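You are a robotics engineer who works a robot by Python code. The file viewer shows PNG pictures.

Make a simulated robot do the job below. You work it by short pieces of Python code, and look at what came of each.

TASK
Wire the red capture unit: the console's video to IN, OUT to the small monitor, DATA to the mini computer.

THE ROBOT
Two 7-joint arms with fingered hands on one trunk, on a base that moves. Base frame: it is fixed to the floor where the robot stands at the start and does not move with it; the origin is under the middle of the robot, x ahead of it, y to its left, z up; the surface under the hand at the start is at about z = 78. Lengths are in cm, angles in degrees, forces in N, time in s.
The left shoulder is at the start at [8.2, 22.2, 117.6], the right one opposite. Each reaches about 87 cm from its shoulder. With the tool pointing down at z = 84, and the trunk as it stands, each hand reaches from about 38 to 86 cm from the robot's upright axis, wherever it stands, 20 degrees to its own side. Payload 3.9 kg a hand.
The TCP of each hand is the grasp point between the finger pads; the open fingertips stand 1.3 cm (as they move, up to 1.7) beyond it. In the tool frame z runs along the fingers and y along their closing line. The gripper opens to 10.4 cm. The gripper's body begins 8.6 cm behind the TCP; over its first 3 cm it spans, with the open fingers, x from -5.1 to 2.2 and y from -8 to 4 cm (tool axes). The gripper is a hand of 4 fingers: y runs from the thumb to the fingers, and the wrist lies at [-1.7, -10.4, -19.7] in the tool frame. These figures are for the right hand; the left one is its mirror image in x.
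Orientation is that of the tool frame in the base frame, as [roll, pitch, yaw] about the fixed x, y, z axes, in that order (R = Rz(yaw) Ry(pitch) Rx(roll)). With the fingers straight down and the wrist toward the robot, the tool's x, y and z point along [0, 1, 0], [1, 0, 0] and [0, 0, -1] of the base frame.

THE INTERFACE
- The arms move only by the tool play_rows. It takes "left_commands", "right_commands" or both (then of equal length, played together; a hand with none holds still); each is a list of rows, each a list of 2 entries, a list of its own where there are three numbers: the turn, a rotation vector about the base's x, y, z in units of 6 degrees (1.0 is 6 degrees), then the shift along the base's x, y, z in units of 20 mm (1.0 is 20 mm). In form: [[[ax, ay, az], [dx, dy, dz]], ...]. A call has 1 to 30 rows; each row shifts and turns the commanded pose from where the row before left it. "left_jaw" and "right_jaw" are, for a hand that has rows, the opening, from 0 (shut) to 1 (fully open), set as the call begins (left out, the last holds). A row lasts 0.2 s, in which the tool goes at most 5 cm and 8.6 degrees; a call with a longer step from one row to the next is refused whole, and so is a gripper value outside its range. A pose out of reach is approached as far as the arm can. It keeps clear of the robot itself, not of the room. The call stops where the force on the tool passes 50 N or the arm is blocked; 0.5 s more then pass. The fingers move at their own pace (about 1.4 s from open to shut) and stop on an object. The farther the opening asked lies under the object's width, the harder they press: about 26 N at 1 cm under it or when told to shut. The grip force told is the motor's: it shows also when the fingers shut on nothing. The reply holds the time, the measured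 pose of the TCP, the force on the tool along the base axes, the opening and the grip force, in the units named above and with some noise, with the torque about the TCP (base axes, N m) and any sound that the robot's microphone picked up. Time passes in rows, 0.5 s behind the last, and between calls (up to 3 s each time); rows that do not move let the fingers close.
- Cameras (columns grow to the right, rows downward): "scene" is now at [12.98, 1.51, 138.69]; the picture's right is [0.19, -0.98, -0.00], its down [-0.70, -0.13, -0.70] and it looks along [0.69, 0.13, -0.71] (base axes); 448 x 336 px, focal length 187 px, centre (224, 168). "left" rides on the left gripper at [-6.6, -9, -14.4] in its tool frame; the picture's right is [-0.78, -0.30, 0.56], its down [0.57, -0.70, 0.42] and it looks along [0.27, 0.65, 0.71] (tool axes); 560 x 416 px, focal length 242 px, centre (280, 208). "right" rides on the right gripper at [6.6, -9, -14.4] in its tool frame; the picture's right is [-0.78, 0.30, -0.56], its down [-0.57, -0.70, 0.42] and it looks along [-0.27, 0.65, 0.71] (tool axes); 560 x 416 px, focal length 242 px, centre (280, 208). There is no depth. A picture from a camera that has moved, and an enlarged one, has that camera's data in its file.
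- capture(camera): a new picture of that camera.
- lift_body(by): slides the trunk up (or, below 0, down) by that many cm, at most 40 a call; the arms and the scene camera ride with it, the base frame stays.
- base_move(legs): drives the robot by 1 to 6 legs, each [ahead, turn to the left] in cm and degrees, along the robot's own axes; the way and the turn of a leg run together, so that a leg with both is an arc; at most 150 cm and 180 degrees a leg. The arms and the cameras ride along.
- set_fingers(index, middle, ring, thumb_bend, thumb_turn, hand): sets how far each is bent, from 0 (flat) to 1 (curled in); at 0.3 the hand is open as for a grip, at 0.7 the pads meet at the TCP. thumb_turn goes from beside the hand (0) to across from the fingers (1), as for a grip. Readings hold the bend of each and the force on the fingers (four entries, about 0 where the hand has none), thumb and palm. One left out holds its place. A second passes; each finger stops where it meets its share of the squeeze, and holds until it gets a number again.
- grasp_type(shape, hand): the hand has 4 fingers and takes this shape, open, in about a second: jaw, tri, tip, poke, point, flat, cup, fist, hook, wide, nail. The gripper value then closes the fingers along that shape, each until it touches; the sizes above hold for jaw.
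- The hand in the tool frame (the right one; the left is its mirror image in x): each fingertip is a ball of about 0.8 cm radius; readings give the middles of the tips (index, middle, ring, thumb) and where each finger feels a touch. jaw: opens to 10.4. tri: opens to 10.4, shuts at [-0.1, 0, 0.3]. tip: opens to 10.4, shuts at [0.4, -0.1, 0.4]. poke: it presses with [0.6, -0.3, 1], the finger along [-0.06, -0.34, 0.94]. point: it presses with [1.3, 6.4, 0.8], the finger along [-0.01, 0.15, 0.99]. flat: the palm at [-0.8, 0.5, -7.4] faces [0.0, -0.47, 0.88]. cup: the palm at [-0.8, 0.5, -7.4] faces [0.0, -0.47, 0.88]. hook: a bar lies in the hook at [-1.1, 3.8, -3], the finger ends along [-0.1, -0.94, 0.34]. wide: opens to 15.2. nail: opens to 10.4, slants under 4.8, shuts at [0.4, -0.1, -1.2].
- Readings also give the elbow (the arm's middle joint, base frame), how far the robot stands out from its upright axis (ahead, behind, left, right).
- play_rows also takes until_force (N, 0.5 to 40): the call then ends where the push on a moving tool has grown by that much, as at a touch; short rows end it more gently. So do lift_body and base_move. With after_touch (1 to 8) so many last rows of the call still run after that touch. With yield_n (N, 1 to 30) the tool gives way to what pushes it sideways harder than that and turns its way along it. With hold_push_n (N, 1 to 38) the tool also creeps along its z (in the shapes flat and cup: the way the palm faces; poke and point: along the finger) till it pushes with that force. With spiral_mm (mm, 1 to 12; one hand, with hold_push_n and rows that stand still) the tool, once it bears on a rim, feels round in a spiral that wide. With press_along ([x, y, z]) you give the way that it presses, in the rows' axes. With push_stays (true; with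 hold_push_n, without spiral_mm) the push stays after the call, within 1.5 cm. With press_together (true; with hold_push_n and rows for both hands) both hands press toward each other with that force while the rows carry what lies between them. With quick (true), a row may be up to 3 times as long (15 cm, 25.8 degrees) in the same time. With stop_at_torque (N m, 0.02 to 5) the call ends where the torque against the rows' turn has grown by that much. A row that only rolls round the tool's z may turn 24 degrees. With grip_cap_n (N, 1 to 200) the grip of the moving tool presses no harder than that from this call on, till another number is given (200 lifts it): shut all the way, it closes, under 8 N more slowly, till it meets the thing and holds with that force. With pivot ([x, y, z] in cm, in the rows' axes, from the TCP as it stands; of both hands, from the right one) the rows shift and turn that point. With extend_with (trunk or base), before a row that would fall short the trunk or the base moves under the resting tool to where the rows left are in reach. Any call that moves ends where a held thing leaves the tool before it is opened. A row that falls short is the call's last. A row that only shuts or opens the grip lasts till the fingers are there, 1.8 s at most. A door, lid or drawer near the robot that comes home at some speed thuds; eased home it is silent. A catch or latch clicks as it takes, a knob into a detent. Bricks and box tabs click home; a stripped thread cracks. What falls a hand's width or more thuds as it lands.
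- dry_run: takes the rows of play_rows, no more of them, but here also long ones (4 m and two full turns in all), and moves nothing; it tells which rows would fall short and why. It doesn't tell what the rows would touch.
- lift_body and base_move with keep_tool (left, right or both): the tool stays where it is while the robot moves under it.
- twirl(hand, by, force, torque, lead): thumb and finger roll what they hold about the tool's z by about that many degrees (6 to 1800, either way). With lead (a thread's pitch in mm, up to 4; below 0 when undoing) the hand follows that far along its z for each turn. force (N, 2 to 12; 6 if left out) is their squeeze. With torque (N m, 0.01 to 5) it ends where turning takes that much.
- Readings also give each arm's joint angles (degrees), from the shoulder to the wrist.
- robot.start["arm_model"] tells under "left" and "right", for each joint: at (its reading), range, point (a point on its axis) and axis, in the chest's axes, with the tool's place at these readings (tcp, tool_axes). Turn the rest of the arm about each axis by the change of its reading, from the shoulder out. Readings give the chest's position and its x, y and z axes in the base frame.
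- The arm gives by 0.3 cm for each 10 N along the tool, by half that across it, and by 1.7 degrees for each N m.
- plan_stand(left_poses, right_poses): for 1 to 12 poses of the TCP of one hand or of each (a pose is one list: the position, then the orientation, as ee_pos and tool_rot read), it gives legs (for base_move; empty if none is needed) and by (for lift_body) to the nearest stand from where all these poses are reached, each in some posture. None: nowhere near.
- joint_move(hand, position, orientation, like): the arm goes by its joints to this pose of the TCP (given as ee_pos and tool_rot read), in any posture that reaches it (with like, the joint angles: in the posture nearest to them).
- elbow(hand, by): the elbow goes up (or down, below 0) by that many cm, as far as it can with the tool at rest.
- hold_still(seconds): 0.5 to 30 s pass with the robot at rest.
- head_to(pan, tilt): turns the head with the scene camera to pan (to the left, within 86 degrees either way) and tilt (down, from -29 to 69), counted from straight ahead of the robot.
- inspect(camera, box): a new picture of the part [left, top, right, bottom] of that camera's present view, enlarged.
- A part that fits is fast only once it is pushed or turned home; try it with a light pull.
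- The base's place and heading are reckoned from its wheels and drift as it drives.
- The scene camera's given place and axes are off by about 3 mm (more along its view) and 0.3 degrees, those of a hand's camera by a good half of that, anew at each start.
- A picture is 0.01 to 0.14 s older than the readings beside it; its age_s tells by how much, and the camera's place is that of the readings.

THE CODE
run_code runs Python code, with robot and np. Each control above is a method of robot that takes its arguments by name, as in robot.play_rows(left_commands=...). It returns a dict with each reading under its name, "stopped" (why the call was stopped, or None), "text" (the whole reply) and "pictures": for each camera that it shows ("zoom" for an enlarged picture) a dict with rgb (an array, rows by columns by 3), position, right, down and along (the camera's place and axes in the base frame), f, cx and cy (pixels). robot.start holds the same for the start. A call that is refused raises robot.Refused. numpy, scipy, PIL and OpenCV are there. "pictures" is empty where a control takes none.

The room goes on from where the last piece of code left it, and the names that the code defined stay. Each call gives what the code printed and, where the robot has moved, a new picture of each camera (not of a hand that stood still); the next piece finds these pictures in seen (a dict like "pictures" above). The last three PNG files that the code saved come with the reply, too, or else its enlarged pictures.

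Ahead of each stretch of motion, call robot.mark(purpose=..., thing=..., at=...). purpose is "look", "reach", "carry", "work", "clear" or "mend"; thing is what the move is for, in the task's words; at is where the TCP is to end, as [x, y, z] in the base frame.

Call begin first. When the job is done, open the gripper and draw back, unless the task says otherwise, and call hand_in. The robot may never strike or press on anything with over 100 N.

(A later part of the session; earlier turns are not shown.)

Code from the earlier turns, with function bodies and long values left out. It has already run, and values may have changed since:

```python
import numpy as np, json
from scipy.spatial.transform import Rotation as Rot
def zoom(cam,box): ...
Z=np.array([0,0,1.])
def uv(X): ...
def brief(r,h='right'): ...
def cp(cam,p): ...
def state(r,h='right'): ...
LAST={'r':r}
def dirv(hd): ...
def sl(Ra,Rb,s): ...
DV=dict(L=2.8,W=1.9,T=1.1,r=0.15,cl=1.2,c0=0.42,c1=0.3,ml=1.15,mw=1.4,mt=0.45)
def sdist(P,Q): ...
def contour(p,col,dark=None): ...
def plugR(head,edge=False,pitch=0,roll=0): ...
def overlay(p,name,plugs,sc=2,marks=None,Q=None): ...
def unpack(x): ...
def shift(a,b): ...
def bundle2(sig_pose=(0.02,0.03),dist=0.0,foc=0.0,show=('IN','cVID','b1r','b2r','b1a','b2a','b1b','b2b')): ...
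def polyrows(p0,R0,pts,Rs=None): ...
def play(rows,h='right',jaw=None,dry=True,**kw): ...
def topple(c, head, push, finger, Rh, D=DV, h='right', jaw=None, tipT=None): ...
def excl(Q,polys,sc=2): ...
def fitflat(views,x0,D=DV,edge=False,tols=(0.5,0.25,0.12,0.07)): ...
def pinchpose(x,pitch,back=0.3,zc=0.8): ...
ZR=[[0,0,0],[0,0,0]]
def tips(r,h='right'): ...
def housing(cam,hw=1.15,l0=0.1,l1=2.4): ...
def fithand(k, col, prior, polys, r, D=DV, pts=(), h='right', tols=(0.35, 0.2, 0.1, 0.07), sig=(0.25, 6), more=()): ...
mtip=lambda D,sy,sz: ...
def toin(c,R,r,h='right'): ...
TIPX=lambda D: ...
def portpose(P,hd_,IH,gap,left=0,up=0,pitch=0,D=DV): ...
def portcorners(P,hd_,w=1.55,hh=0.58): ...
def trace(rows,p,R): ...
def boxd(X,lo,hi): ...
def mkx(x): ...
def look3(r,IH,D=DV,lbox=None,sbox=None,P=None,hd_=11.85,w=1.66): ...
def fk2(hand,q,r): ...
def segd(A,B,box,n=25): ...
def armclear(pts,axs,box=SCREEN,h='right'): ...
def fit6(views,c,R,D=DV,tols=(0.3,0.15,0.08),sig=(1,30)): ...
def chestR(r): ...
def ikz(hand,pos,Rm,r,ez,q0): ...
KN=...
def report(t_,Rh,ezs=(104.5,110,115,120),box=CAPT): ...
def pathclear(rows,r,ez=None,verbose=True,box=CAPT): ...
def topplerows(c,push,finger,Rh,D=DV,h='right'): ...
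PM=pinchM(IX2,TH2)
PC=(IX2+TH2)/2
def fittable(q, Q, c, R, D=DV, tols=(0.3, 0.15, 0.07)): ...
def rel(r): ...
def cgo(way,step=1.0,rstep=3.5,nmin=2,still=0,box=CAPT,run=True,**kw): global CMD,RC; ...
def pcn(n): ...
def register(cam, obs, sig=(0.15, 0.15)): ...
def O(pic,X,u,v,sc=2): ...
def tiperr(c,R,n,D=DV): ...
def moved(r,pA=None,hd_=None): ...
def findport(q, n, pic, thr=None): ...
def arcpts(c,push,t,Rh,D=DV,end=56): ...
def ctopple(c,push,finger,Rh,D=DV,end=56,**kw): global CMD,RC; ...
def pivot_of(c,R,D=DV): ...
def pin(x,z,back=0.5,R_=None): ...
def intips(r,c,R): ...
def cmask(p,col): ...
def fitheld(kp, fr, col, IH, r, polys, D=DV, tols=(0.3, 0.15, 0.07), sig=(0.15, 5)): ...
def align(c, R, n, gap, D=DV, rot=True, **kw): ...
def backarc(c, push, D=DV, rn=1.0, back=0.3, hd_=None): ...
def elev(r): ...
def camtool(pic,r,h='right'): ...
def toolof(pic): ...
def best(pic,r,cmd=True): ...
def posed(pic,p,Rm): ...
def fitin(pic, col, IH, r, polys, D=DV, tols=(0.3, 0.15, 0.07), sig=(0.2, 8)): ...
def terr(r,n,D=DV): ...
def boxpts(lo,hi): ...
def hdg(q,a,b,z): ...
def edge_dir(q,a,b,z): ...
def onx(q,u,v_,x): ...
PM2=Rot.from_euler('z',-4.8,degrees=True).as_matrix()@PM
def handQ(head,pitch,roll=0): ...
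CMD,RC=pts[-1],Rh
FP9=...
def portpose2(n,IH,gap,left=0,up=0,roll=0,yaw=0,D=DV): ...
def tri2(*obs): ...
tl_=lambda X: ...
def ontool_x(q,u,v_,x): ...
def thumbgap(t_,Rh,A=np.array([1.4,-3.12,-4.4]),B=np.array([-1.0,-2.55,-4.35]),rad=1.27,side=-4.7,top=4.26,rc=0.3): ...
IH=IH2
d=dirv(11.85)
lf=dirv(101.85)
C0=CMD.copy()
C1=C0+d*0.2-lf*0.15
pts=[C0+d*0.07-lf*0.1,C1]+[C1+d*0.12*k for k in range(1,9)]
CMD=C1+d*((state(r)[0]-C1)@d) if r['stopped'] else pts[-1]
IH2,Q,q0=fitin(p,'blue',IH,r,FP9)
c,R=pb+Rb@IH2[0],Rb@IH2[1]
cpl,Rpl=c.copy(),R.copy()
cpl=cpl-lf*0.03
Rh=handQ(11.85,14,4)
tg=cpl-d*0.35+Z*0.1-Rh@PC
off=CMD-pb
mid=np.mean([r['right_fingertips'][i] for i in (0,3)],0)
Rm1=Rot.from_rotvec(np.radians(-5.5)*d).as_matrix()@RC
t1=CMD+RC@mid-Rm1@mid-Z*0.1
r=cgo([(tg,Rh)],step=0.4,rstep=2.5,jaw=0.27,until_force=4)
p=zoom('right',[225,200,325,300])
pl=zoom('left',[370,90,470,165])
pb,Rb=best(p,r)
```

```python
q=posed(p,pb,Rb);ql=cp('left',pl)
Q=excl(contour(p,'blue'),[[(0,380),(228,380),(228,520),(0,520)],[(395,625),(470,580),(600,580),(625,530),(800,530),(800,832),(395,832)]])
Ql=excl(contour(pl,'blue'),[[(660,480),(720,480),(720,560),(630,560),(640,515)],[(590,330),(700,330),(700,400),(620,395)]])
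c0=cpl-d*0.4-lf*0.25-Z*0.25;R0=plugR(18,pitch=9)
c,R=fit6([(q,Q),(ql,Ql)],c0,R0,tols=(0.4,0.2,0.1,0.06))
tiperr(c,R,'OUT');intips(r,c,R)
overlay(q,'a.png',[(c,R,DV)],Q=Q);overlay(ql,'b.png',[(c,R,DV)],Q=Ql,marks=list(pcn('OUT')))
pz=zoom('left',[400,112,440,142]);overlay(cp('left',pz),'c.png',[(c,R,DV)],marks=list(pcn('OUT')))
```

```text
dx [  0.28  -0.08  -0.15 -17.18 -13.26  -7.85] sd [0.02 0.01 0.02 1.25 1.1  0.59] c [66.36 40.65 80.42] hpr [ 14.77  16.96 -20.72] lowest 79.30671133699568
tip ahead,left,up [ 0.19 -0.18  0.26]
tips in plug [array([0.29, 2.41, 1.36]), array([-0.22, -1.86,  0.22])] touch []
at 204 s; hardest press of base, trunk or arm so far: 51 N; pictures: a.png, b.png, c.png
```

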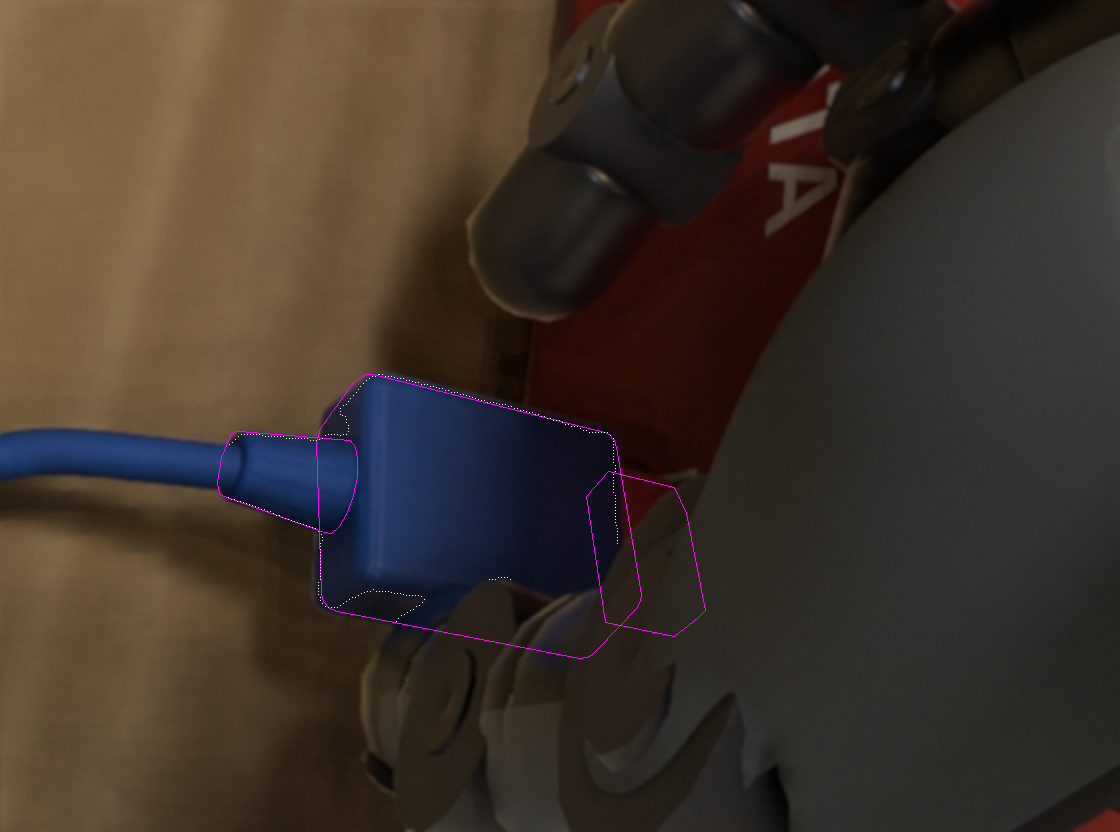

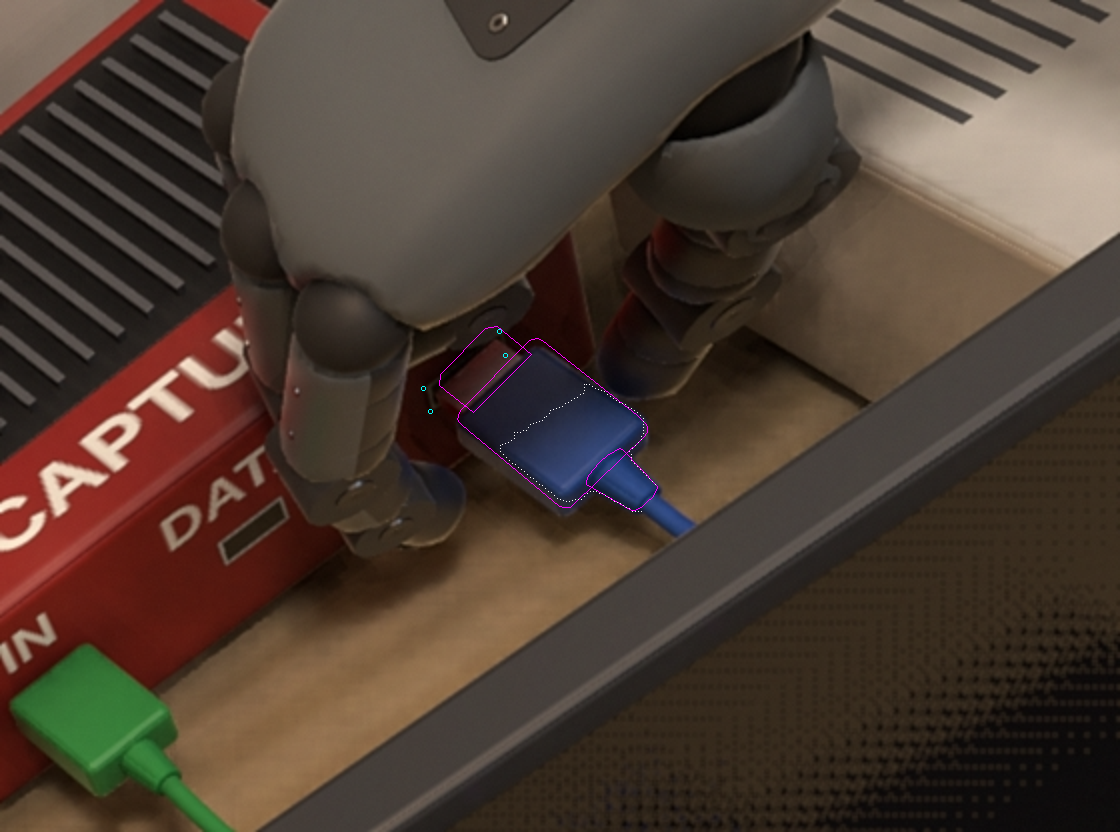

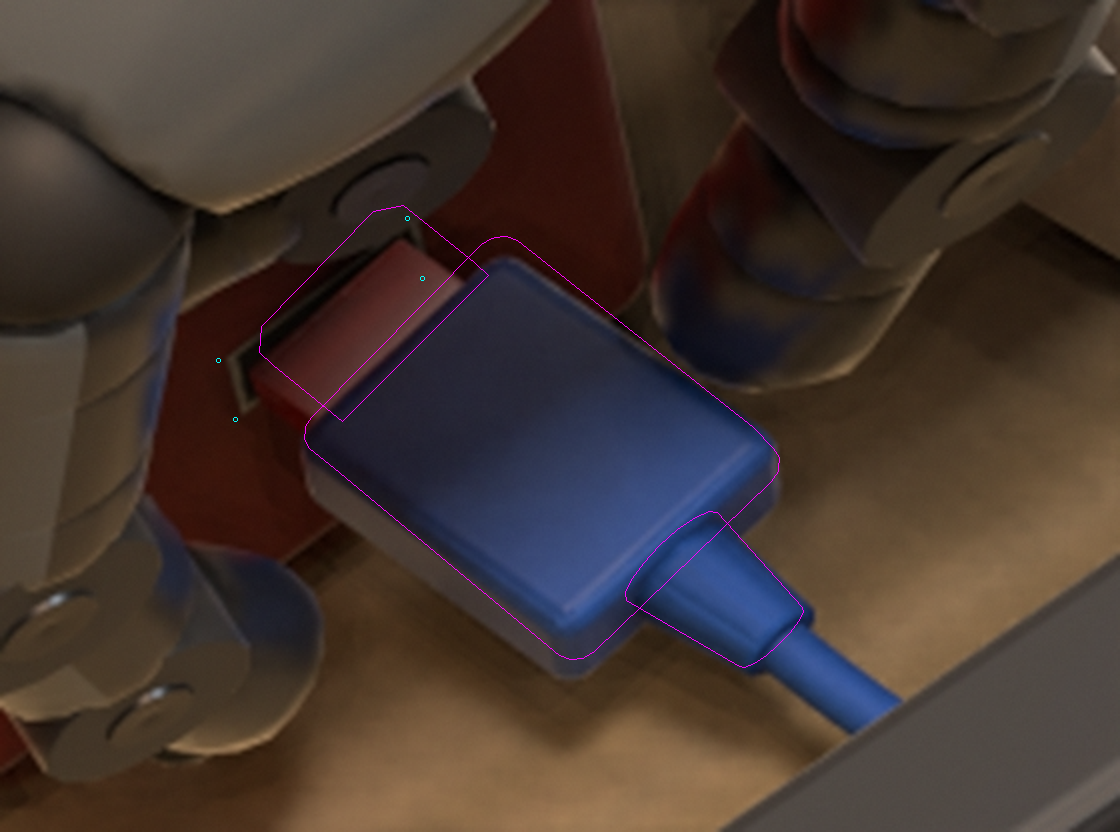

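```python
qz=cp('left',pz)
Qz=np.array([(305,450),(307,480),(330,508),(365,535),(400,561),(435,587),(470,613),(505,640),(540,666),(570,679),(595,668),(615,647),(630,631),(762,531),(776,505),(780,478),(770,446),(750,428),(715,402),(680,376),(640,347),(600,318),(560,288),(525,262),(500,256),(480,268),(680,634),(715,656),(748,673),(812,615),(795,585),(775,560),(420,250),(440,265),(455,277),(275,405),(295,421)],float)/2
Qa=np.array([(380,374),(420,383),(460,393),(500,404),(540,414),(580,424),(610,431),(620,450),(621,490),(622,525),(360,380),(340,396),(325,412),(315,560),(314,590),(322,609),(350,616),(380,621),(240,433),(275,436),(310,439),(228,498),(260,509),(300,523)],float)/2
c,R=fit6([(q,Qa),(qz,Qz)],c0,R0,tols=(0.5,0.3,0.15,0.1))
tiperr(c,R,'OUT');intips(r,c,R)
overlay(q,'a.png',[(c,R,DV)],Q=Qa);overlay(qz,'c.png',[(c,R,DV)],marks=list(pcn('OUT')),Q=Qz)
```

```text
dx [ 0.31 -0.02 -0.31 -1.46 -5.62 -2.57] sd [0.01 0.01 0.01 1.4  0.76 0.4 ] c [66.39 40.71 80.26] hpr [16.05 13.95 -3.1 ] lowest 79.41953437825455
tip ahead,left,up [ 0.27 -0.08 -0.01]
tips in plug [array([0.32, 2.65, 0.73]), array([-0.32, -1.76,  0.93])] touch []
at 204 s; hardest press of base, trunk or arm so far: 51 N; pictures: a.png, c.png
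```

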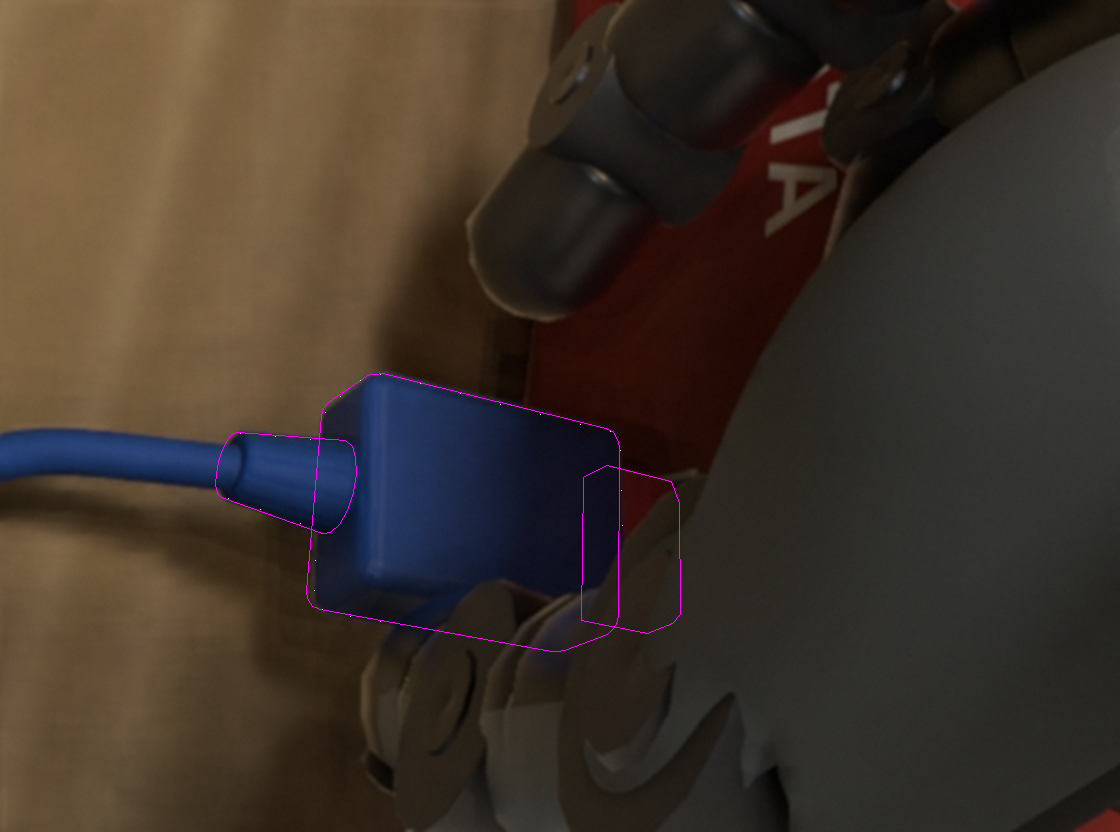

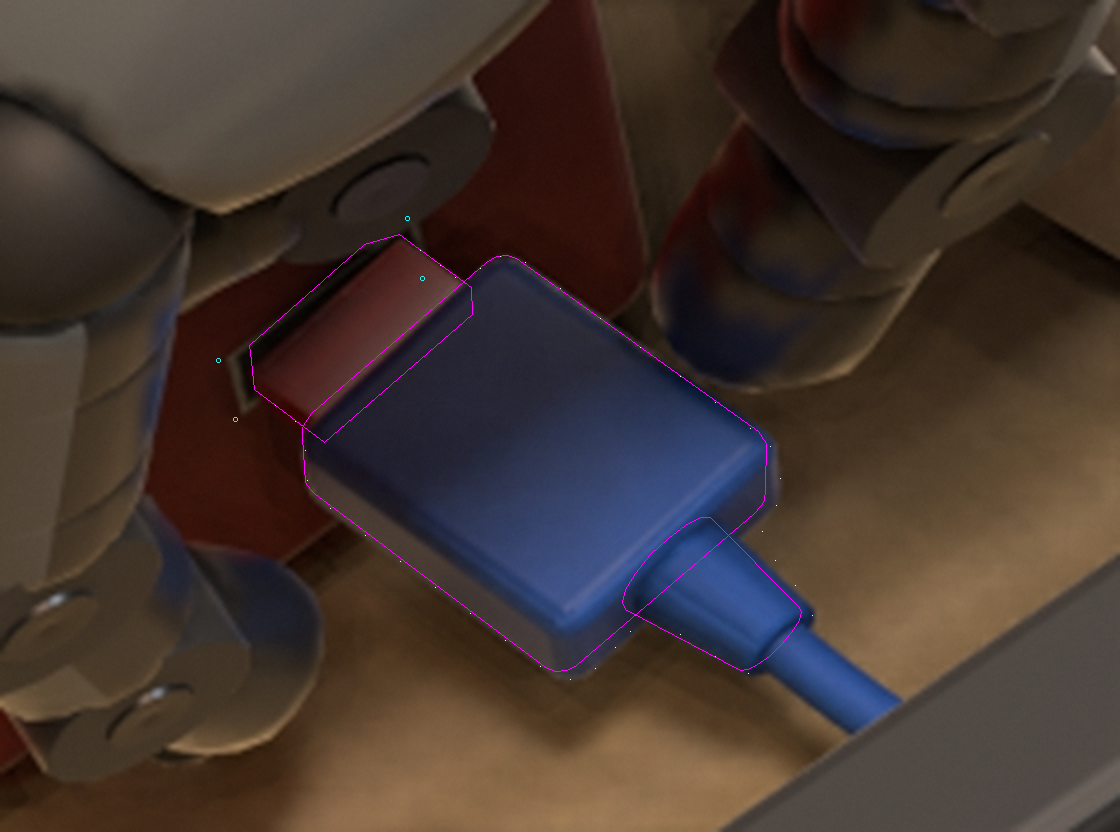

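```python
cpl,Rpl=c.copy(),R.copy()
print(np.array(KN))
for pitch in (14,18,22,26):
  for roll in (2,4):
   for bx in (-0.2,-0.6):
    Rh=handQ(15,pitch,roll);t_=cpl+Rpl@np.array([bx,0,0.12])-Rh@PC
    g=[thumbgap(t_,Rh,A=np.array([1.4,-3.12-s,-4.4]),B=np.array([-1.0,-2.55-s,-4.35])) for s in (0.3,0.6)]
    print(pitch,roll,bx,'gap',np.round(g,2),'dp',(t_-CMD)@np.array([d,lf,Z]).T,end=' ');report(t_,Rh,ezs=(114,))
print([ (uv(CMD+RC@h)).round(2) for h in KN])
```

```text
[[-0.1  0.3 -2.4]
 [-0.1  3.4 -2.4]
 [-2.1  0.3 -2.4]
 [-2.1  3.4 -2.4]
 [-2.3  0.3 -2.9]
 [-2.3  3.4 -2.9]
 [-4.5  0.3 -2.9]
 [-4.5  3.4 -2.9]
 [-4.6  0.3 -4.5]
 [-4.6  3.4 -4.5]
 [-5.1  3.  -8.6]
 [-5.1 -3.  -8.6]]
14 2 -0.2 gap [ 0.16 -0.13] dp [ 0.03 -0.34 -0.59] cam 3.5 knuckle 0.2 | ez 114(e0.0): [4.8 4.6 5.4] 
14 2 -0.6 gap [ 0.13 -0.16] dp [-0.36 -0.37 -0.68] cam 3.2 knuckle 0.2 | ez 114(e0.0): [4.7 4.7 5.2] 
14 4 -0.2 gap [0.32 0.03] dp [ 0.03 -0.32 -0.59] cam 3.2 knuckle 0.1 | ez 114(e0.0): [4.1 3.7 4.9] 
14 4 -0.6 gap [0.29 0.  ] dp [-0.36 -0.35 -0.68] cam 2.9 knuckle 0.2 | ez 114(e0.0): [4.  3.8 4.6] 
18 2 -0.2 gap [ 0.14 -0.15] dp [-0.   -0.34 -0.57] cam 3.0 knuckle 0.4 | ez 114(e0.0): [5.4 6.  5.1] 
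18 2 -0.6 gap [ 0.11 -0.18] dp [-0.39 -0.37 -0.66] cam 2.8 knuckle 0.5 | ez 114(e0.0): [5.4 6.1 4.9] 
18 4 -0.2 gap [ 0.29 -0.  ] dp [-0.   -0.32 -0.57] cam 2.7 knuckle 0.3 | ez 114(e0.0): [4.5 5.  4.4] 
18 4 -0.6 gap [ 0.26 -0.03] dp [-0.39 -0.35 -0.66] cam 2.5 knuckle 0.5 | ez 114(e0.0): [4.5 5.1 4.2] 
22 2 -0.2 gap [ 0.12 -0.17] dp [-0.04 -0.34 -0.55] cam 2.7 knuckle 0.6 | ez 114(e0.0): [6.1 7.4 4.9] 
22 2 -0.6 gap [ 0.09 -0.2 ] dp [-0.42 -0.37 -0.65] cam 2.6 knuckle 0.8 | ez 114(e0.0): [6.1 7.6 4.8] 
22 4 -0.2 gap [ 0.26 -0.03] dp [-0.04 -0.32 -0.55] cam 2.4 knuckle 0.5 | ez 114(e0.0): [5.1 6.3 4.2] 
22 4 -0.6 gap [ 0.23 -0.06] dp [-0.43 -0.35 -0.65] cam 2.2 knuckle 0.8 | ez 114(e0.0): [5.1 6.5 4. ] 
26 2 -0.2 gap [ 0.1 -0.2] dp [-0.07 -0.34 -0.53] cam 2.6 knuckle 0.9 | ez 114(e0.0): [6.7 8.7 4.5] 
26 2 -0.6 gap [ 0.07 -0.23] dp [-0.46 -0.37 -0.63] cam 2.6 knuckle 1.1 | ez 114(e0.0): [6.7 8.8 4.2] 
26 4 -0.2 gap [ 0.23 -0.06] dp [-0.07 -0.32 -0.53] cam 2.3 knuckle 0.8 | ez 114(e0.0): [5.8 7.6 4. ] 
26 4 -0.6 gap [ 0.2  -0.09] dp [-0.46 -0.35 -0.63] cam 2.2 knuckle 1.1 | ez 114(e0.0): [5.8 7.8 3.8] 
[array([73.51, 25.43, 83.74]), array([74.45, 28.38, 83.83]), array([75.36, 24.83, 84.23]), array([76.3 , 27.78, 84.32]), array([75.42, 24.79, 84.76]), array([76.36, 27.74, 84.85]), array([77.45, 24.13, 85.3 ]), array([78.39, 27.08, 85.39]), array([77.16, 24.18, 86.88]), array([78.1 , 27.13, 86.96]), array([77.45, 26.8 , 91.05]), array([75.63, 21.08, 90.88])]
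at 204 s; hardest press of base, trunk or arm so far: 51 N; pictures: none, as the robot has not moved
```

```python
Rh=handQ(12.5,25,4);tg=cpl+Rpl@np.array([-0.35,0,0.1])-Rh@PC
th=np.array(r['right_fingertips'][3]);yy=(Rpl.T@(tg+Rh@th-cpl))[1];print(yy)
tg=tg+lf*(-1.93-yy);print('shift',-1.93-yy,thumbgap(tg,Rh,A=np.array([1.4,-3.72,-4.4]),B=np.array([-1.0,-3.15,-4.35])))
print('cmd-meas',CMD-pb)
robot.mark(purpose='reach',thing='blue video plug in OUT, square regrip',at=list(map(float,tg)))
Rm_=sl(RC,Rh,0.6);tm=(CMD+RC@PC)+((tg+Rh@PC)-(CMD+RC@PC))@lf*lf+((tg+Rh@PC)-(CMD+RC@PC))@d*d*0.6-Z*0.1-Rm_@PC
r=cgo([(tm,Rm_),(tg,Rh)],step=0.35,rstep=2.6,until_force=3);print(r['right_finger forces'],r['right_fingertips'])
p=zoom('right',[225,200,325,300]);pz=zoom('left',[395,108,445,146])
pb,Rb=best(p,r)
overlay(posed(p,pb,Rb),'a.png',[(cpl,Rpl,DV)]);overlay(cp('left',pz),'b.png',[(cpl,Rpl,DV)])
intips(r,cpl,Rpl)
```

```text
-2.191296205033924
shift 0.26129620503392403 0.2837722074769771
cmd-meas [-0.02 -0.12 -0.07]
min cam,knuckle,forearm,disc,wrist [1.29 0.7  3.61 3.6  3.31] 7
t 206.1 stopped None pos [66.28, 41.14, 80.96] rot [175.5, 24.7, 175.2] F [-0.9, 0.5, -0.5] T [0.0, -0.03, 0.03] w 2.74 g 0.0
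[0.0, 0.0, 0.0, 0.1, 0.0, 0.1] [[0.91, 2.08, 0.44], [-1.17, -0.3, -4.56], [-2.98, -0.68, -5.43], [-0.04, -2.27, 0.27]]
tips in plug [array([0.11, 2.67, 0.18]), array([-0.49, -1.75,  0.34])] touch []
at 206 s; hardest press of base, trunk or arm so far: 51 N; pictures: scene, right, a.png, b.png
```

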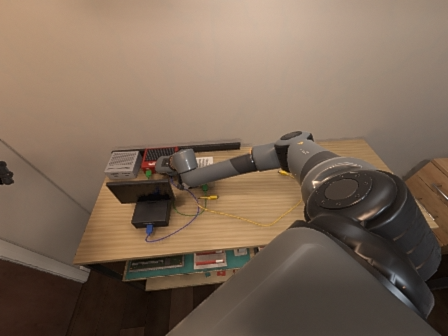

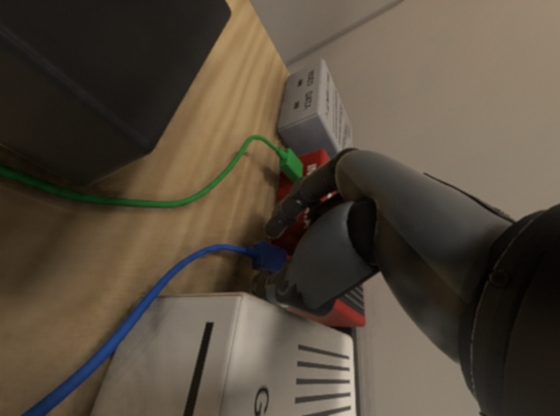

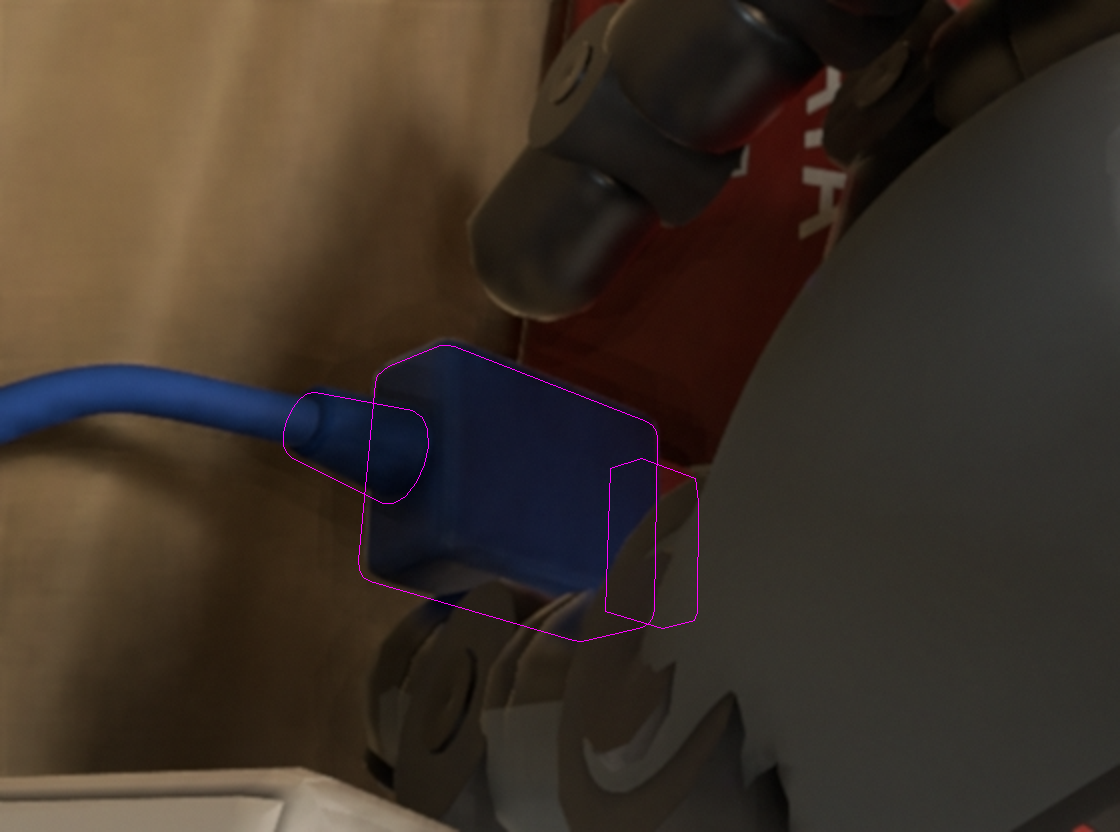

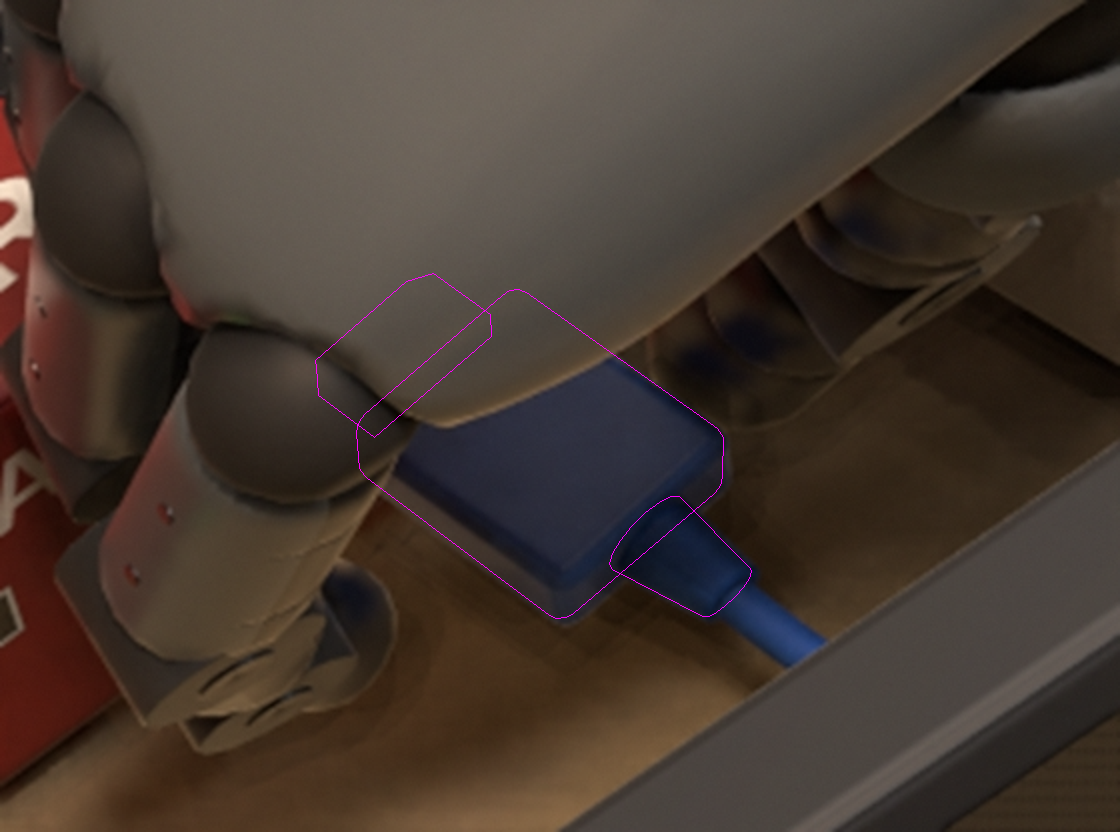

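```python
robot.mark(purpose='reach',thing='blue video plug in OUT, square regrip',at=list(map(float,CMD-lf*0.12)))
r=play(polyrows(CMD,RC,[CMD-lf*0.06,CMD-lf*0.12])+[ZR]*4,jaw=0,grip_cap_n=14);CMD=CMD-lf*0.12
print(r['right_finger forces'],r['right_fingertips'],r['right_touch'],r.get('right_mean force'))
p=zoom('right',[225,200,325,300]);pz=zoom('left',[395,108,445,146])
pb,Rb=best(p,r)
c0=cpl+lf*0.3;R0=plugR(12.5,pitch=14)
overlay(posed(p,pb,Rb),'a.png',[(c0,R0,DV)],Q=contour(p,'blue'));overlay(cp('left',pz),'b.png',[(c0,R0,DV)])
```

```text
t 208.6 stopped None pos [66.19, 41.0, 80.82] rot [175.2, 24.6, 175.2] F [-1.8, -0.6, -0.3] T [-0.03, 0.02, 0.0] w 1.5 g 14.3
[13.3, 0.1, 0.0, 0.0, 13.4, 0.0] [[0.85, 1.25, 0.39], [-1.09, -0.31, -5.72], [-2.95, -0.55, -6.46], [-0.16, -1.67, 0.2]] [[0.59, 0.9, 0.36], None, None, [0.07, -1.16, 0.23]] [-1.15, -0.85, -0.25]
at 209 s; hardest press of base, trunk or arm so far: 51 N; pictures: scene, right, a.png, b.png
```

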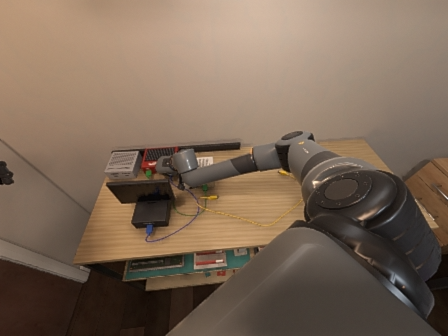

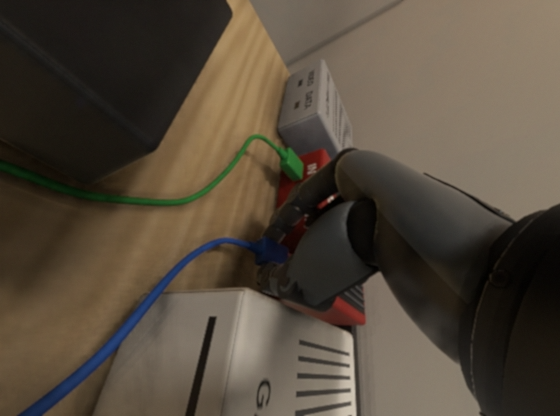

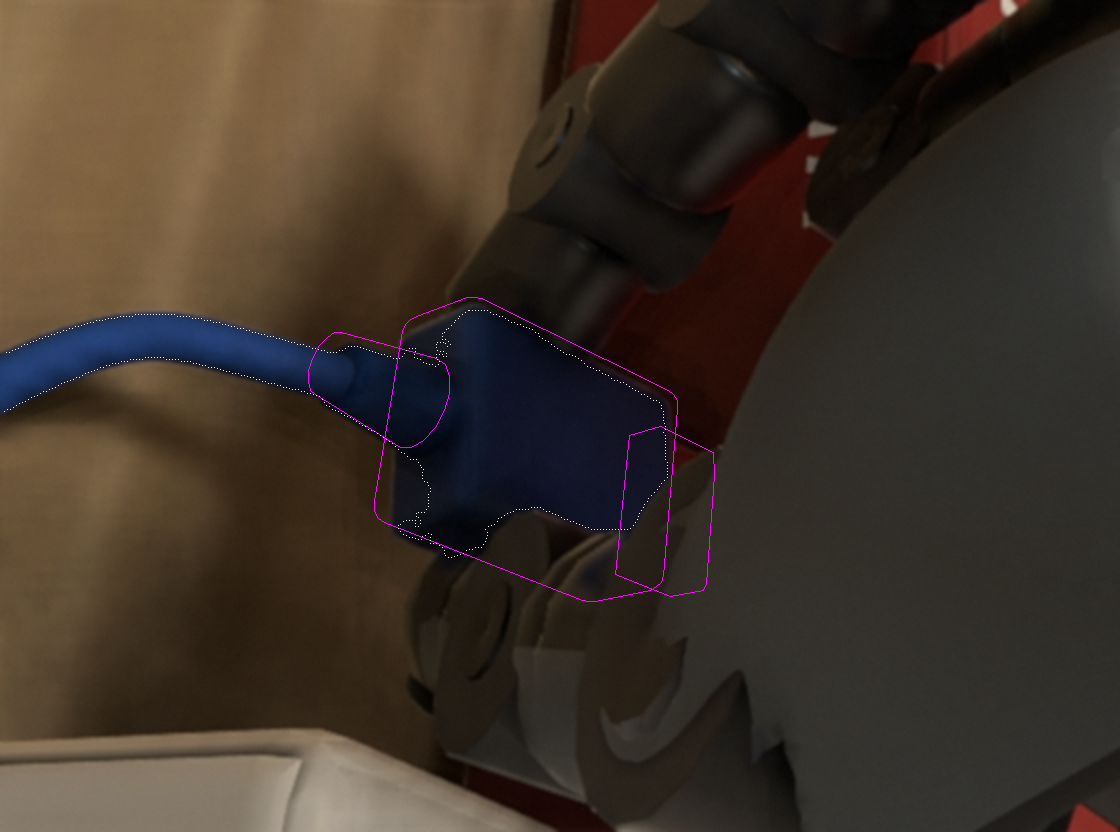

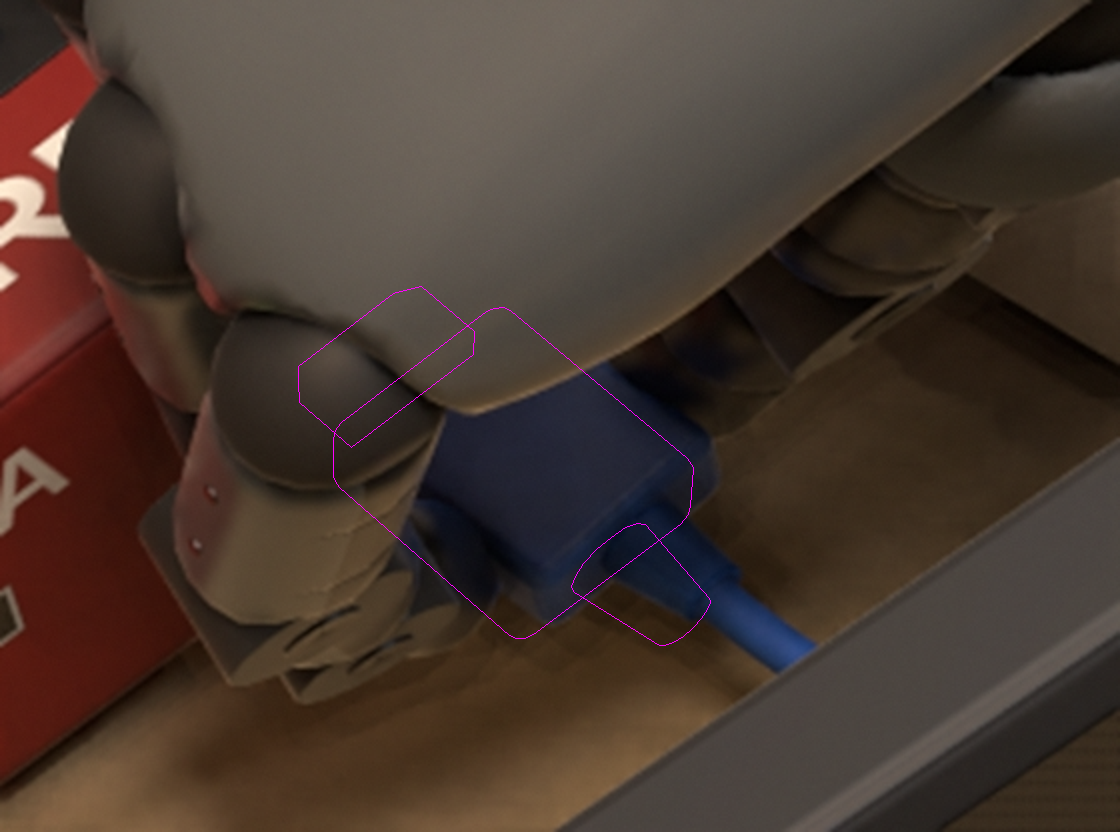

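```python
q=posed(p,pb,Rb);qz=cp('left',pz)
Qa=np.array([(476,305),(500,314),(560,346),(600,367),(640,388),(664,403),(667,440),(667,470),(450,316),(425,328),(405,339),(393,470),(392,500),(392,528),(402,540),(430,551),(350,347),(370,351),(390,355),(330,404),(350,417),(375,434)],float)/2
Qz=np.array([(615,371),(650,397),(690,426),(711,443),(718,470),(712,492),(690,510),(552,624),(525,607),(505,591),(580,611),(595,598),(738,569),(715,547),(698,530),(700,614),(660,597),(625,580)],float)/2
c,R=fit6([(q,Qa),(qz,Qz)],cpl+lf*0.1+Z*0.05,plugR(15,pitch=12),tols=(0.4,0.25,0.15,0.1))
tiperr(c,R,'OUT');intips(r,c,R)
overlay(q,'a.png',[(c,R,DV)],Q=Qa);overlay(qz,'b.png',[(c,R,DV)],Q=Qz)
print(CMD-pb)
```

```text
dx [-0.12  0.03  0.07 -8.62  1.74 -1.7 ] sd [0.01 0.01 0.01 1.02 0.71 0.44] c [66.25 40.83 80.38] hpr [14.7   8.1  -8.01] lowest 79.58418734313437
tip ahead,left,up [ 0.21  0.02 -0.13]
tips in plug [array([-0.23,  1.61,  0.08]), array([-0.27, -1.49,  0.03])] touch [array([-0.11,  1.19,  0.11]), array([-0.31, -0.93,  0.03])]
[ 0.01 -0.09 -0.04]
at 209 s; hardest press of base, trunk or arm so far: 51 N; pictures: a.png, b.png
```

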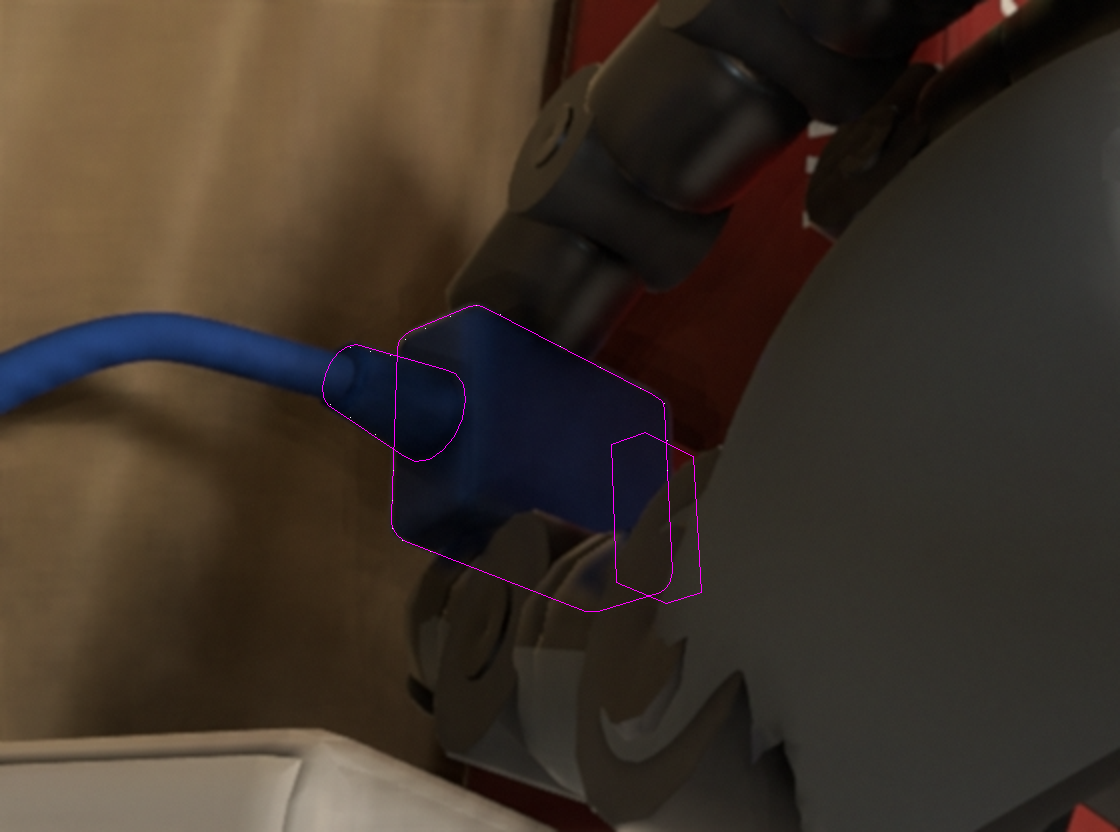

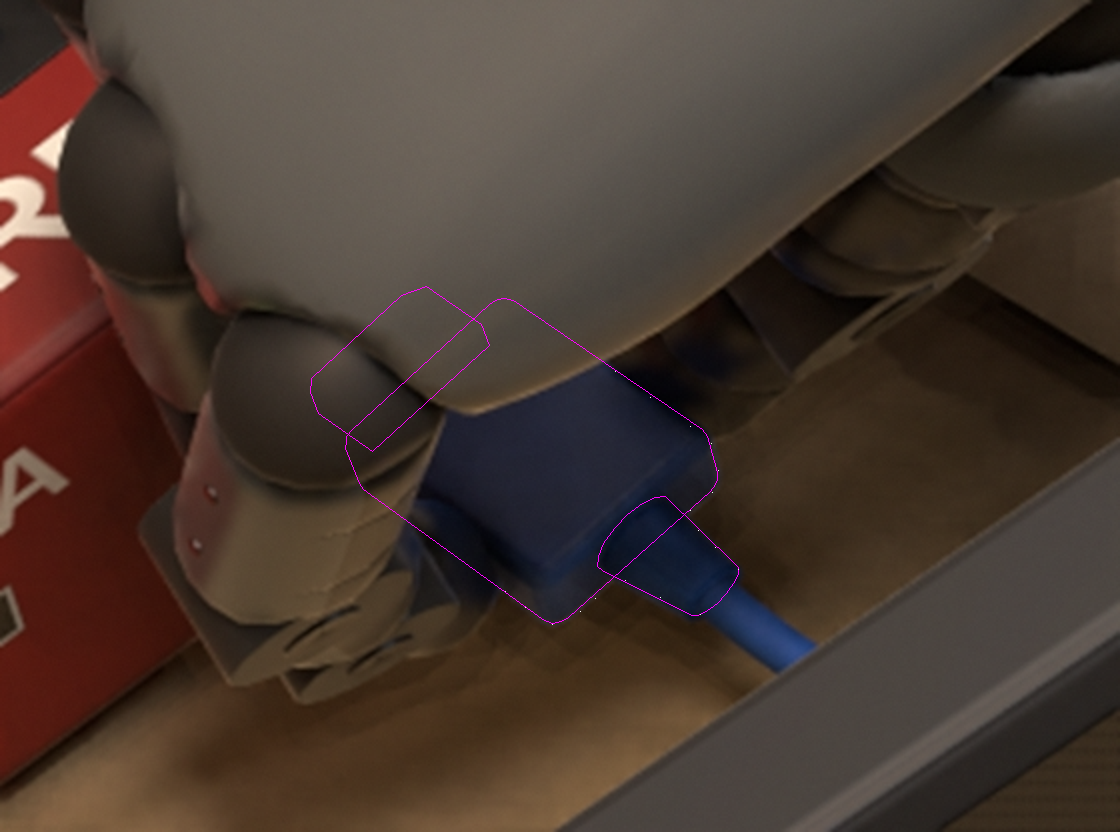

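```python
IH=(Rb.T@(c-pb),Rb.T@R);off=CMD-pb;print(IH)
SY=dict(A=np.array([1.4,-3.42,-4.4]),B=np.array([-1.0,-2.85,-4.35]))
for roll in (0,-2,-3,-4):
    t_,Rh=portpose2('OUT',IH,-0.25,left=0.0,up=-0.08,roll=roll)
    print(roll,'gap %.2f'%thumbgap(t_,Rh,**SY),(t_-pb)@np.array([d,lf,Z]).T,end=' ');report(t_,Rh,ezs=(114,))
```

```text
(array([ 0.15, -0.09,  0.42]), array([[-0.91,  0.34, -0.25],
       [ 0.31,  0.94,  0.17],
       [ 0.29,  0.07, -0.95]]))
0 gap 0.13 [0.08 0.03 0.38] cam 2.4 knuckle 0.9 | ez 114(e0.0): [7.1 8.3 5.9] 
-2 gap 0.30 [0.08 0.04 0.38] cam 2.1 knuckle 0.8 | ez 114(e0.0): [6.  7.  5.2] 
-3 gap 0.39 [0.08 0.05 0.38] cam 2.0 knuckle 0.8 | ez 114(e0.0): [5.6 6.5 4.9] 
-4 gap 0.48 [0.08 0.06 0.38] cam 1.8 knuckle 0.8 | ez 114(e0.0): [5.1 5.9 4.5]
at 209 s; hardest press of base, trunk or arm so far: 51 N; pictures: none, as the robot has not moved
```

```python
t_,Rh=portpose2('OUT',IH,-0.22,left=0.0,up=-0.06,roll=-1.5)
robot.mark(purpose='work',thing='blue video plug into the capture unit OUT',at=list(map(float,t_+d*0.75)))
r=cgo([(t_+off,Rh)],step=0.2,rstep=2.8,until_force=5,grip_cap_n=24);pA=state(r)[0];moved(r)
if not r['stopped']:
    C1=CMD.copy();pts=[C1+d*0.12*k for k in range(1,7)]
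    r=play(polyrows(CMD,RC,pts),until_force=5);moved(r)
    CMD=C1+d*((state(r)[0]-C1)@d) if r['stopped'] else pts[-1]
    print((CMD-C1)@d)
terr(r,'OUT')
p=zoom('right',[225,200,325,300]);pz=zoom('left',[395,108,445,146])
pb,Rb=best(p,r,cmd=False);c,R=pb+Rb@IH[0],Rb@IH[1]
overlay(posed(p,pb,Rb),'a.png',[(c,R,DV)]);overlay(cp('left',pz),'b.png',[(c,R,DV)])
```

```text
min cam,knuckle,forearm,disc,wrist [1.45 0.68 3.83 5.09 2.9 ] 6
t 210.1 stopped None pos [66.36, 41.1, 81.29] rot [171.8, 15.2, 171.4] F [-2.8, -1.1, -1.0] T [-0.1, 0.02, -0.07] w 1.26 g 24.2
moved [0. 0. 0.] F [-2.97 -0.5  -1.  ] [20.8, 0.0, 0.1, 0.0, 24.2, 0.1] []
t 211.6 stopped stopped in row 5 (right hand): the force on the tool changed by as much as was asked; the commanded pose now lies on the row's line, as far along as the tool got pos [66.59, 41.09, 81.28] rot [171.9, 15.0, 171.5] F [-1.4, -0.5, -0.3] T [-0.1, 0.03, -0.04] w 1.27 g 23.5
moved [ 0.22 -0.06 -0.01] F [-1.47 -0.2  -0.3 ] [21.7, 0.0, 0.1, 0.1, 25.0, 0.0] []
0.36839810846079435
tip ahead,left,up [ 0.58  0.07 -0.  ]
at 212 s; hardest press of base, trunk or arm so far: 51 N; pictures: scene, right, a.png, b.png
```

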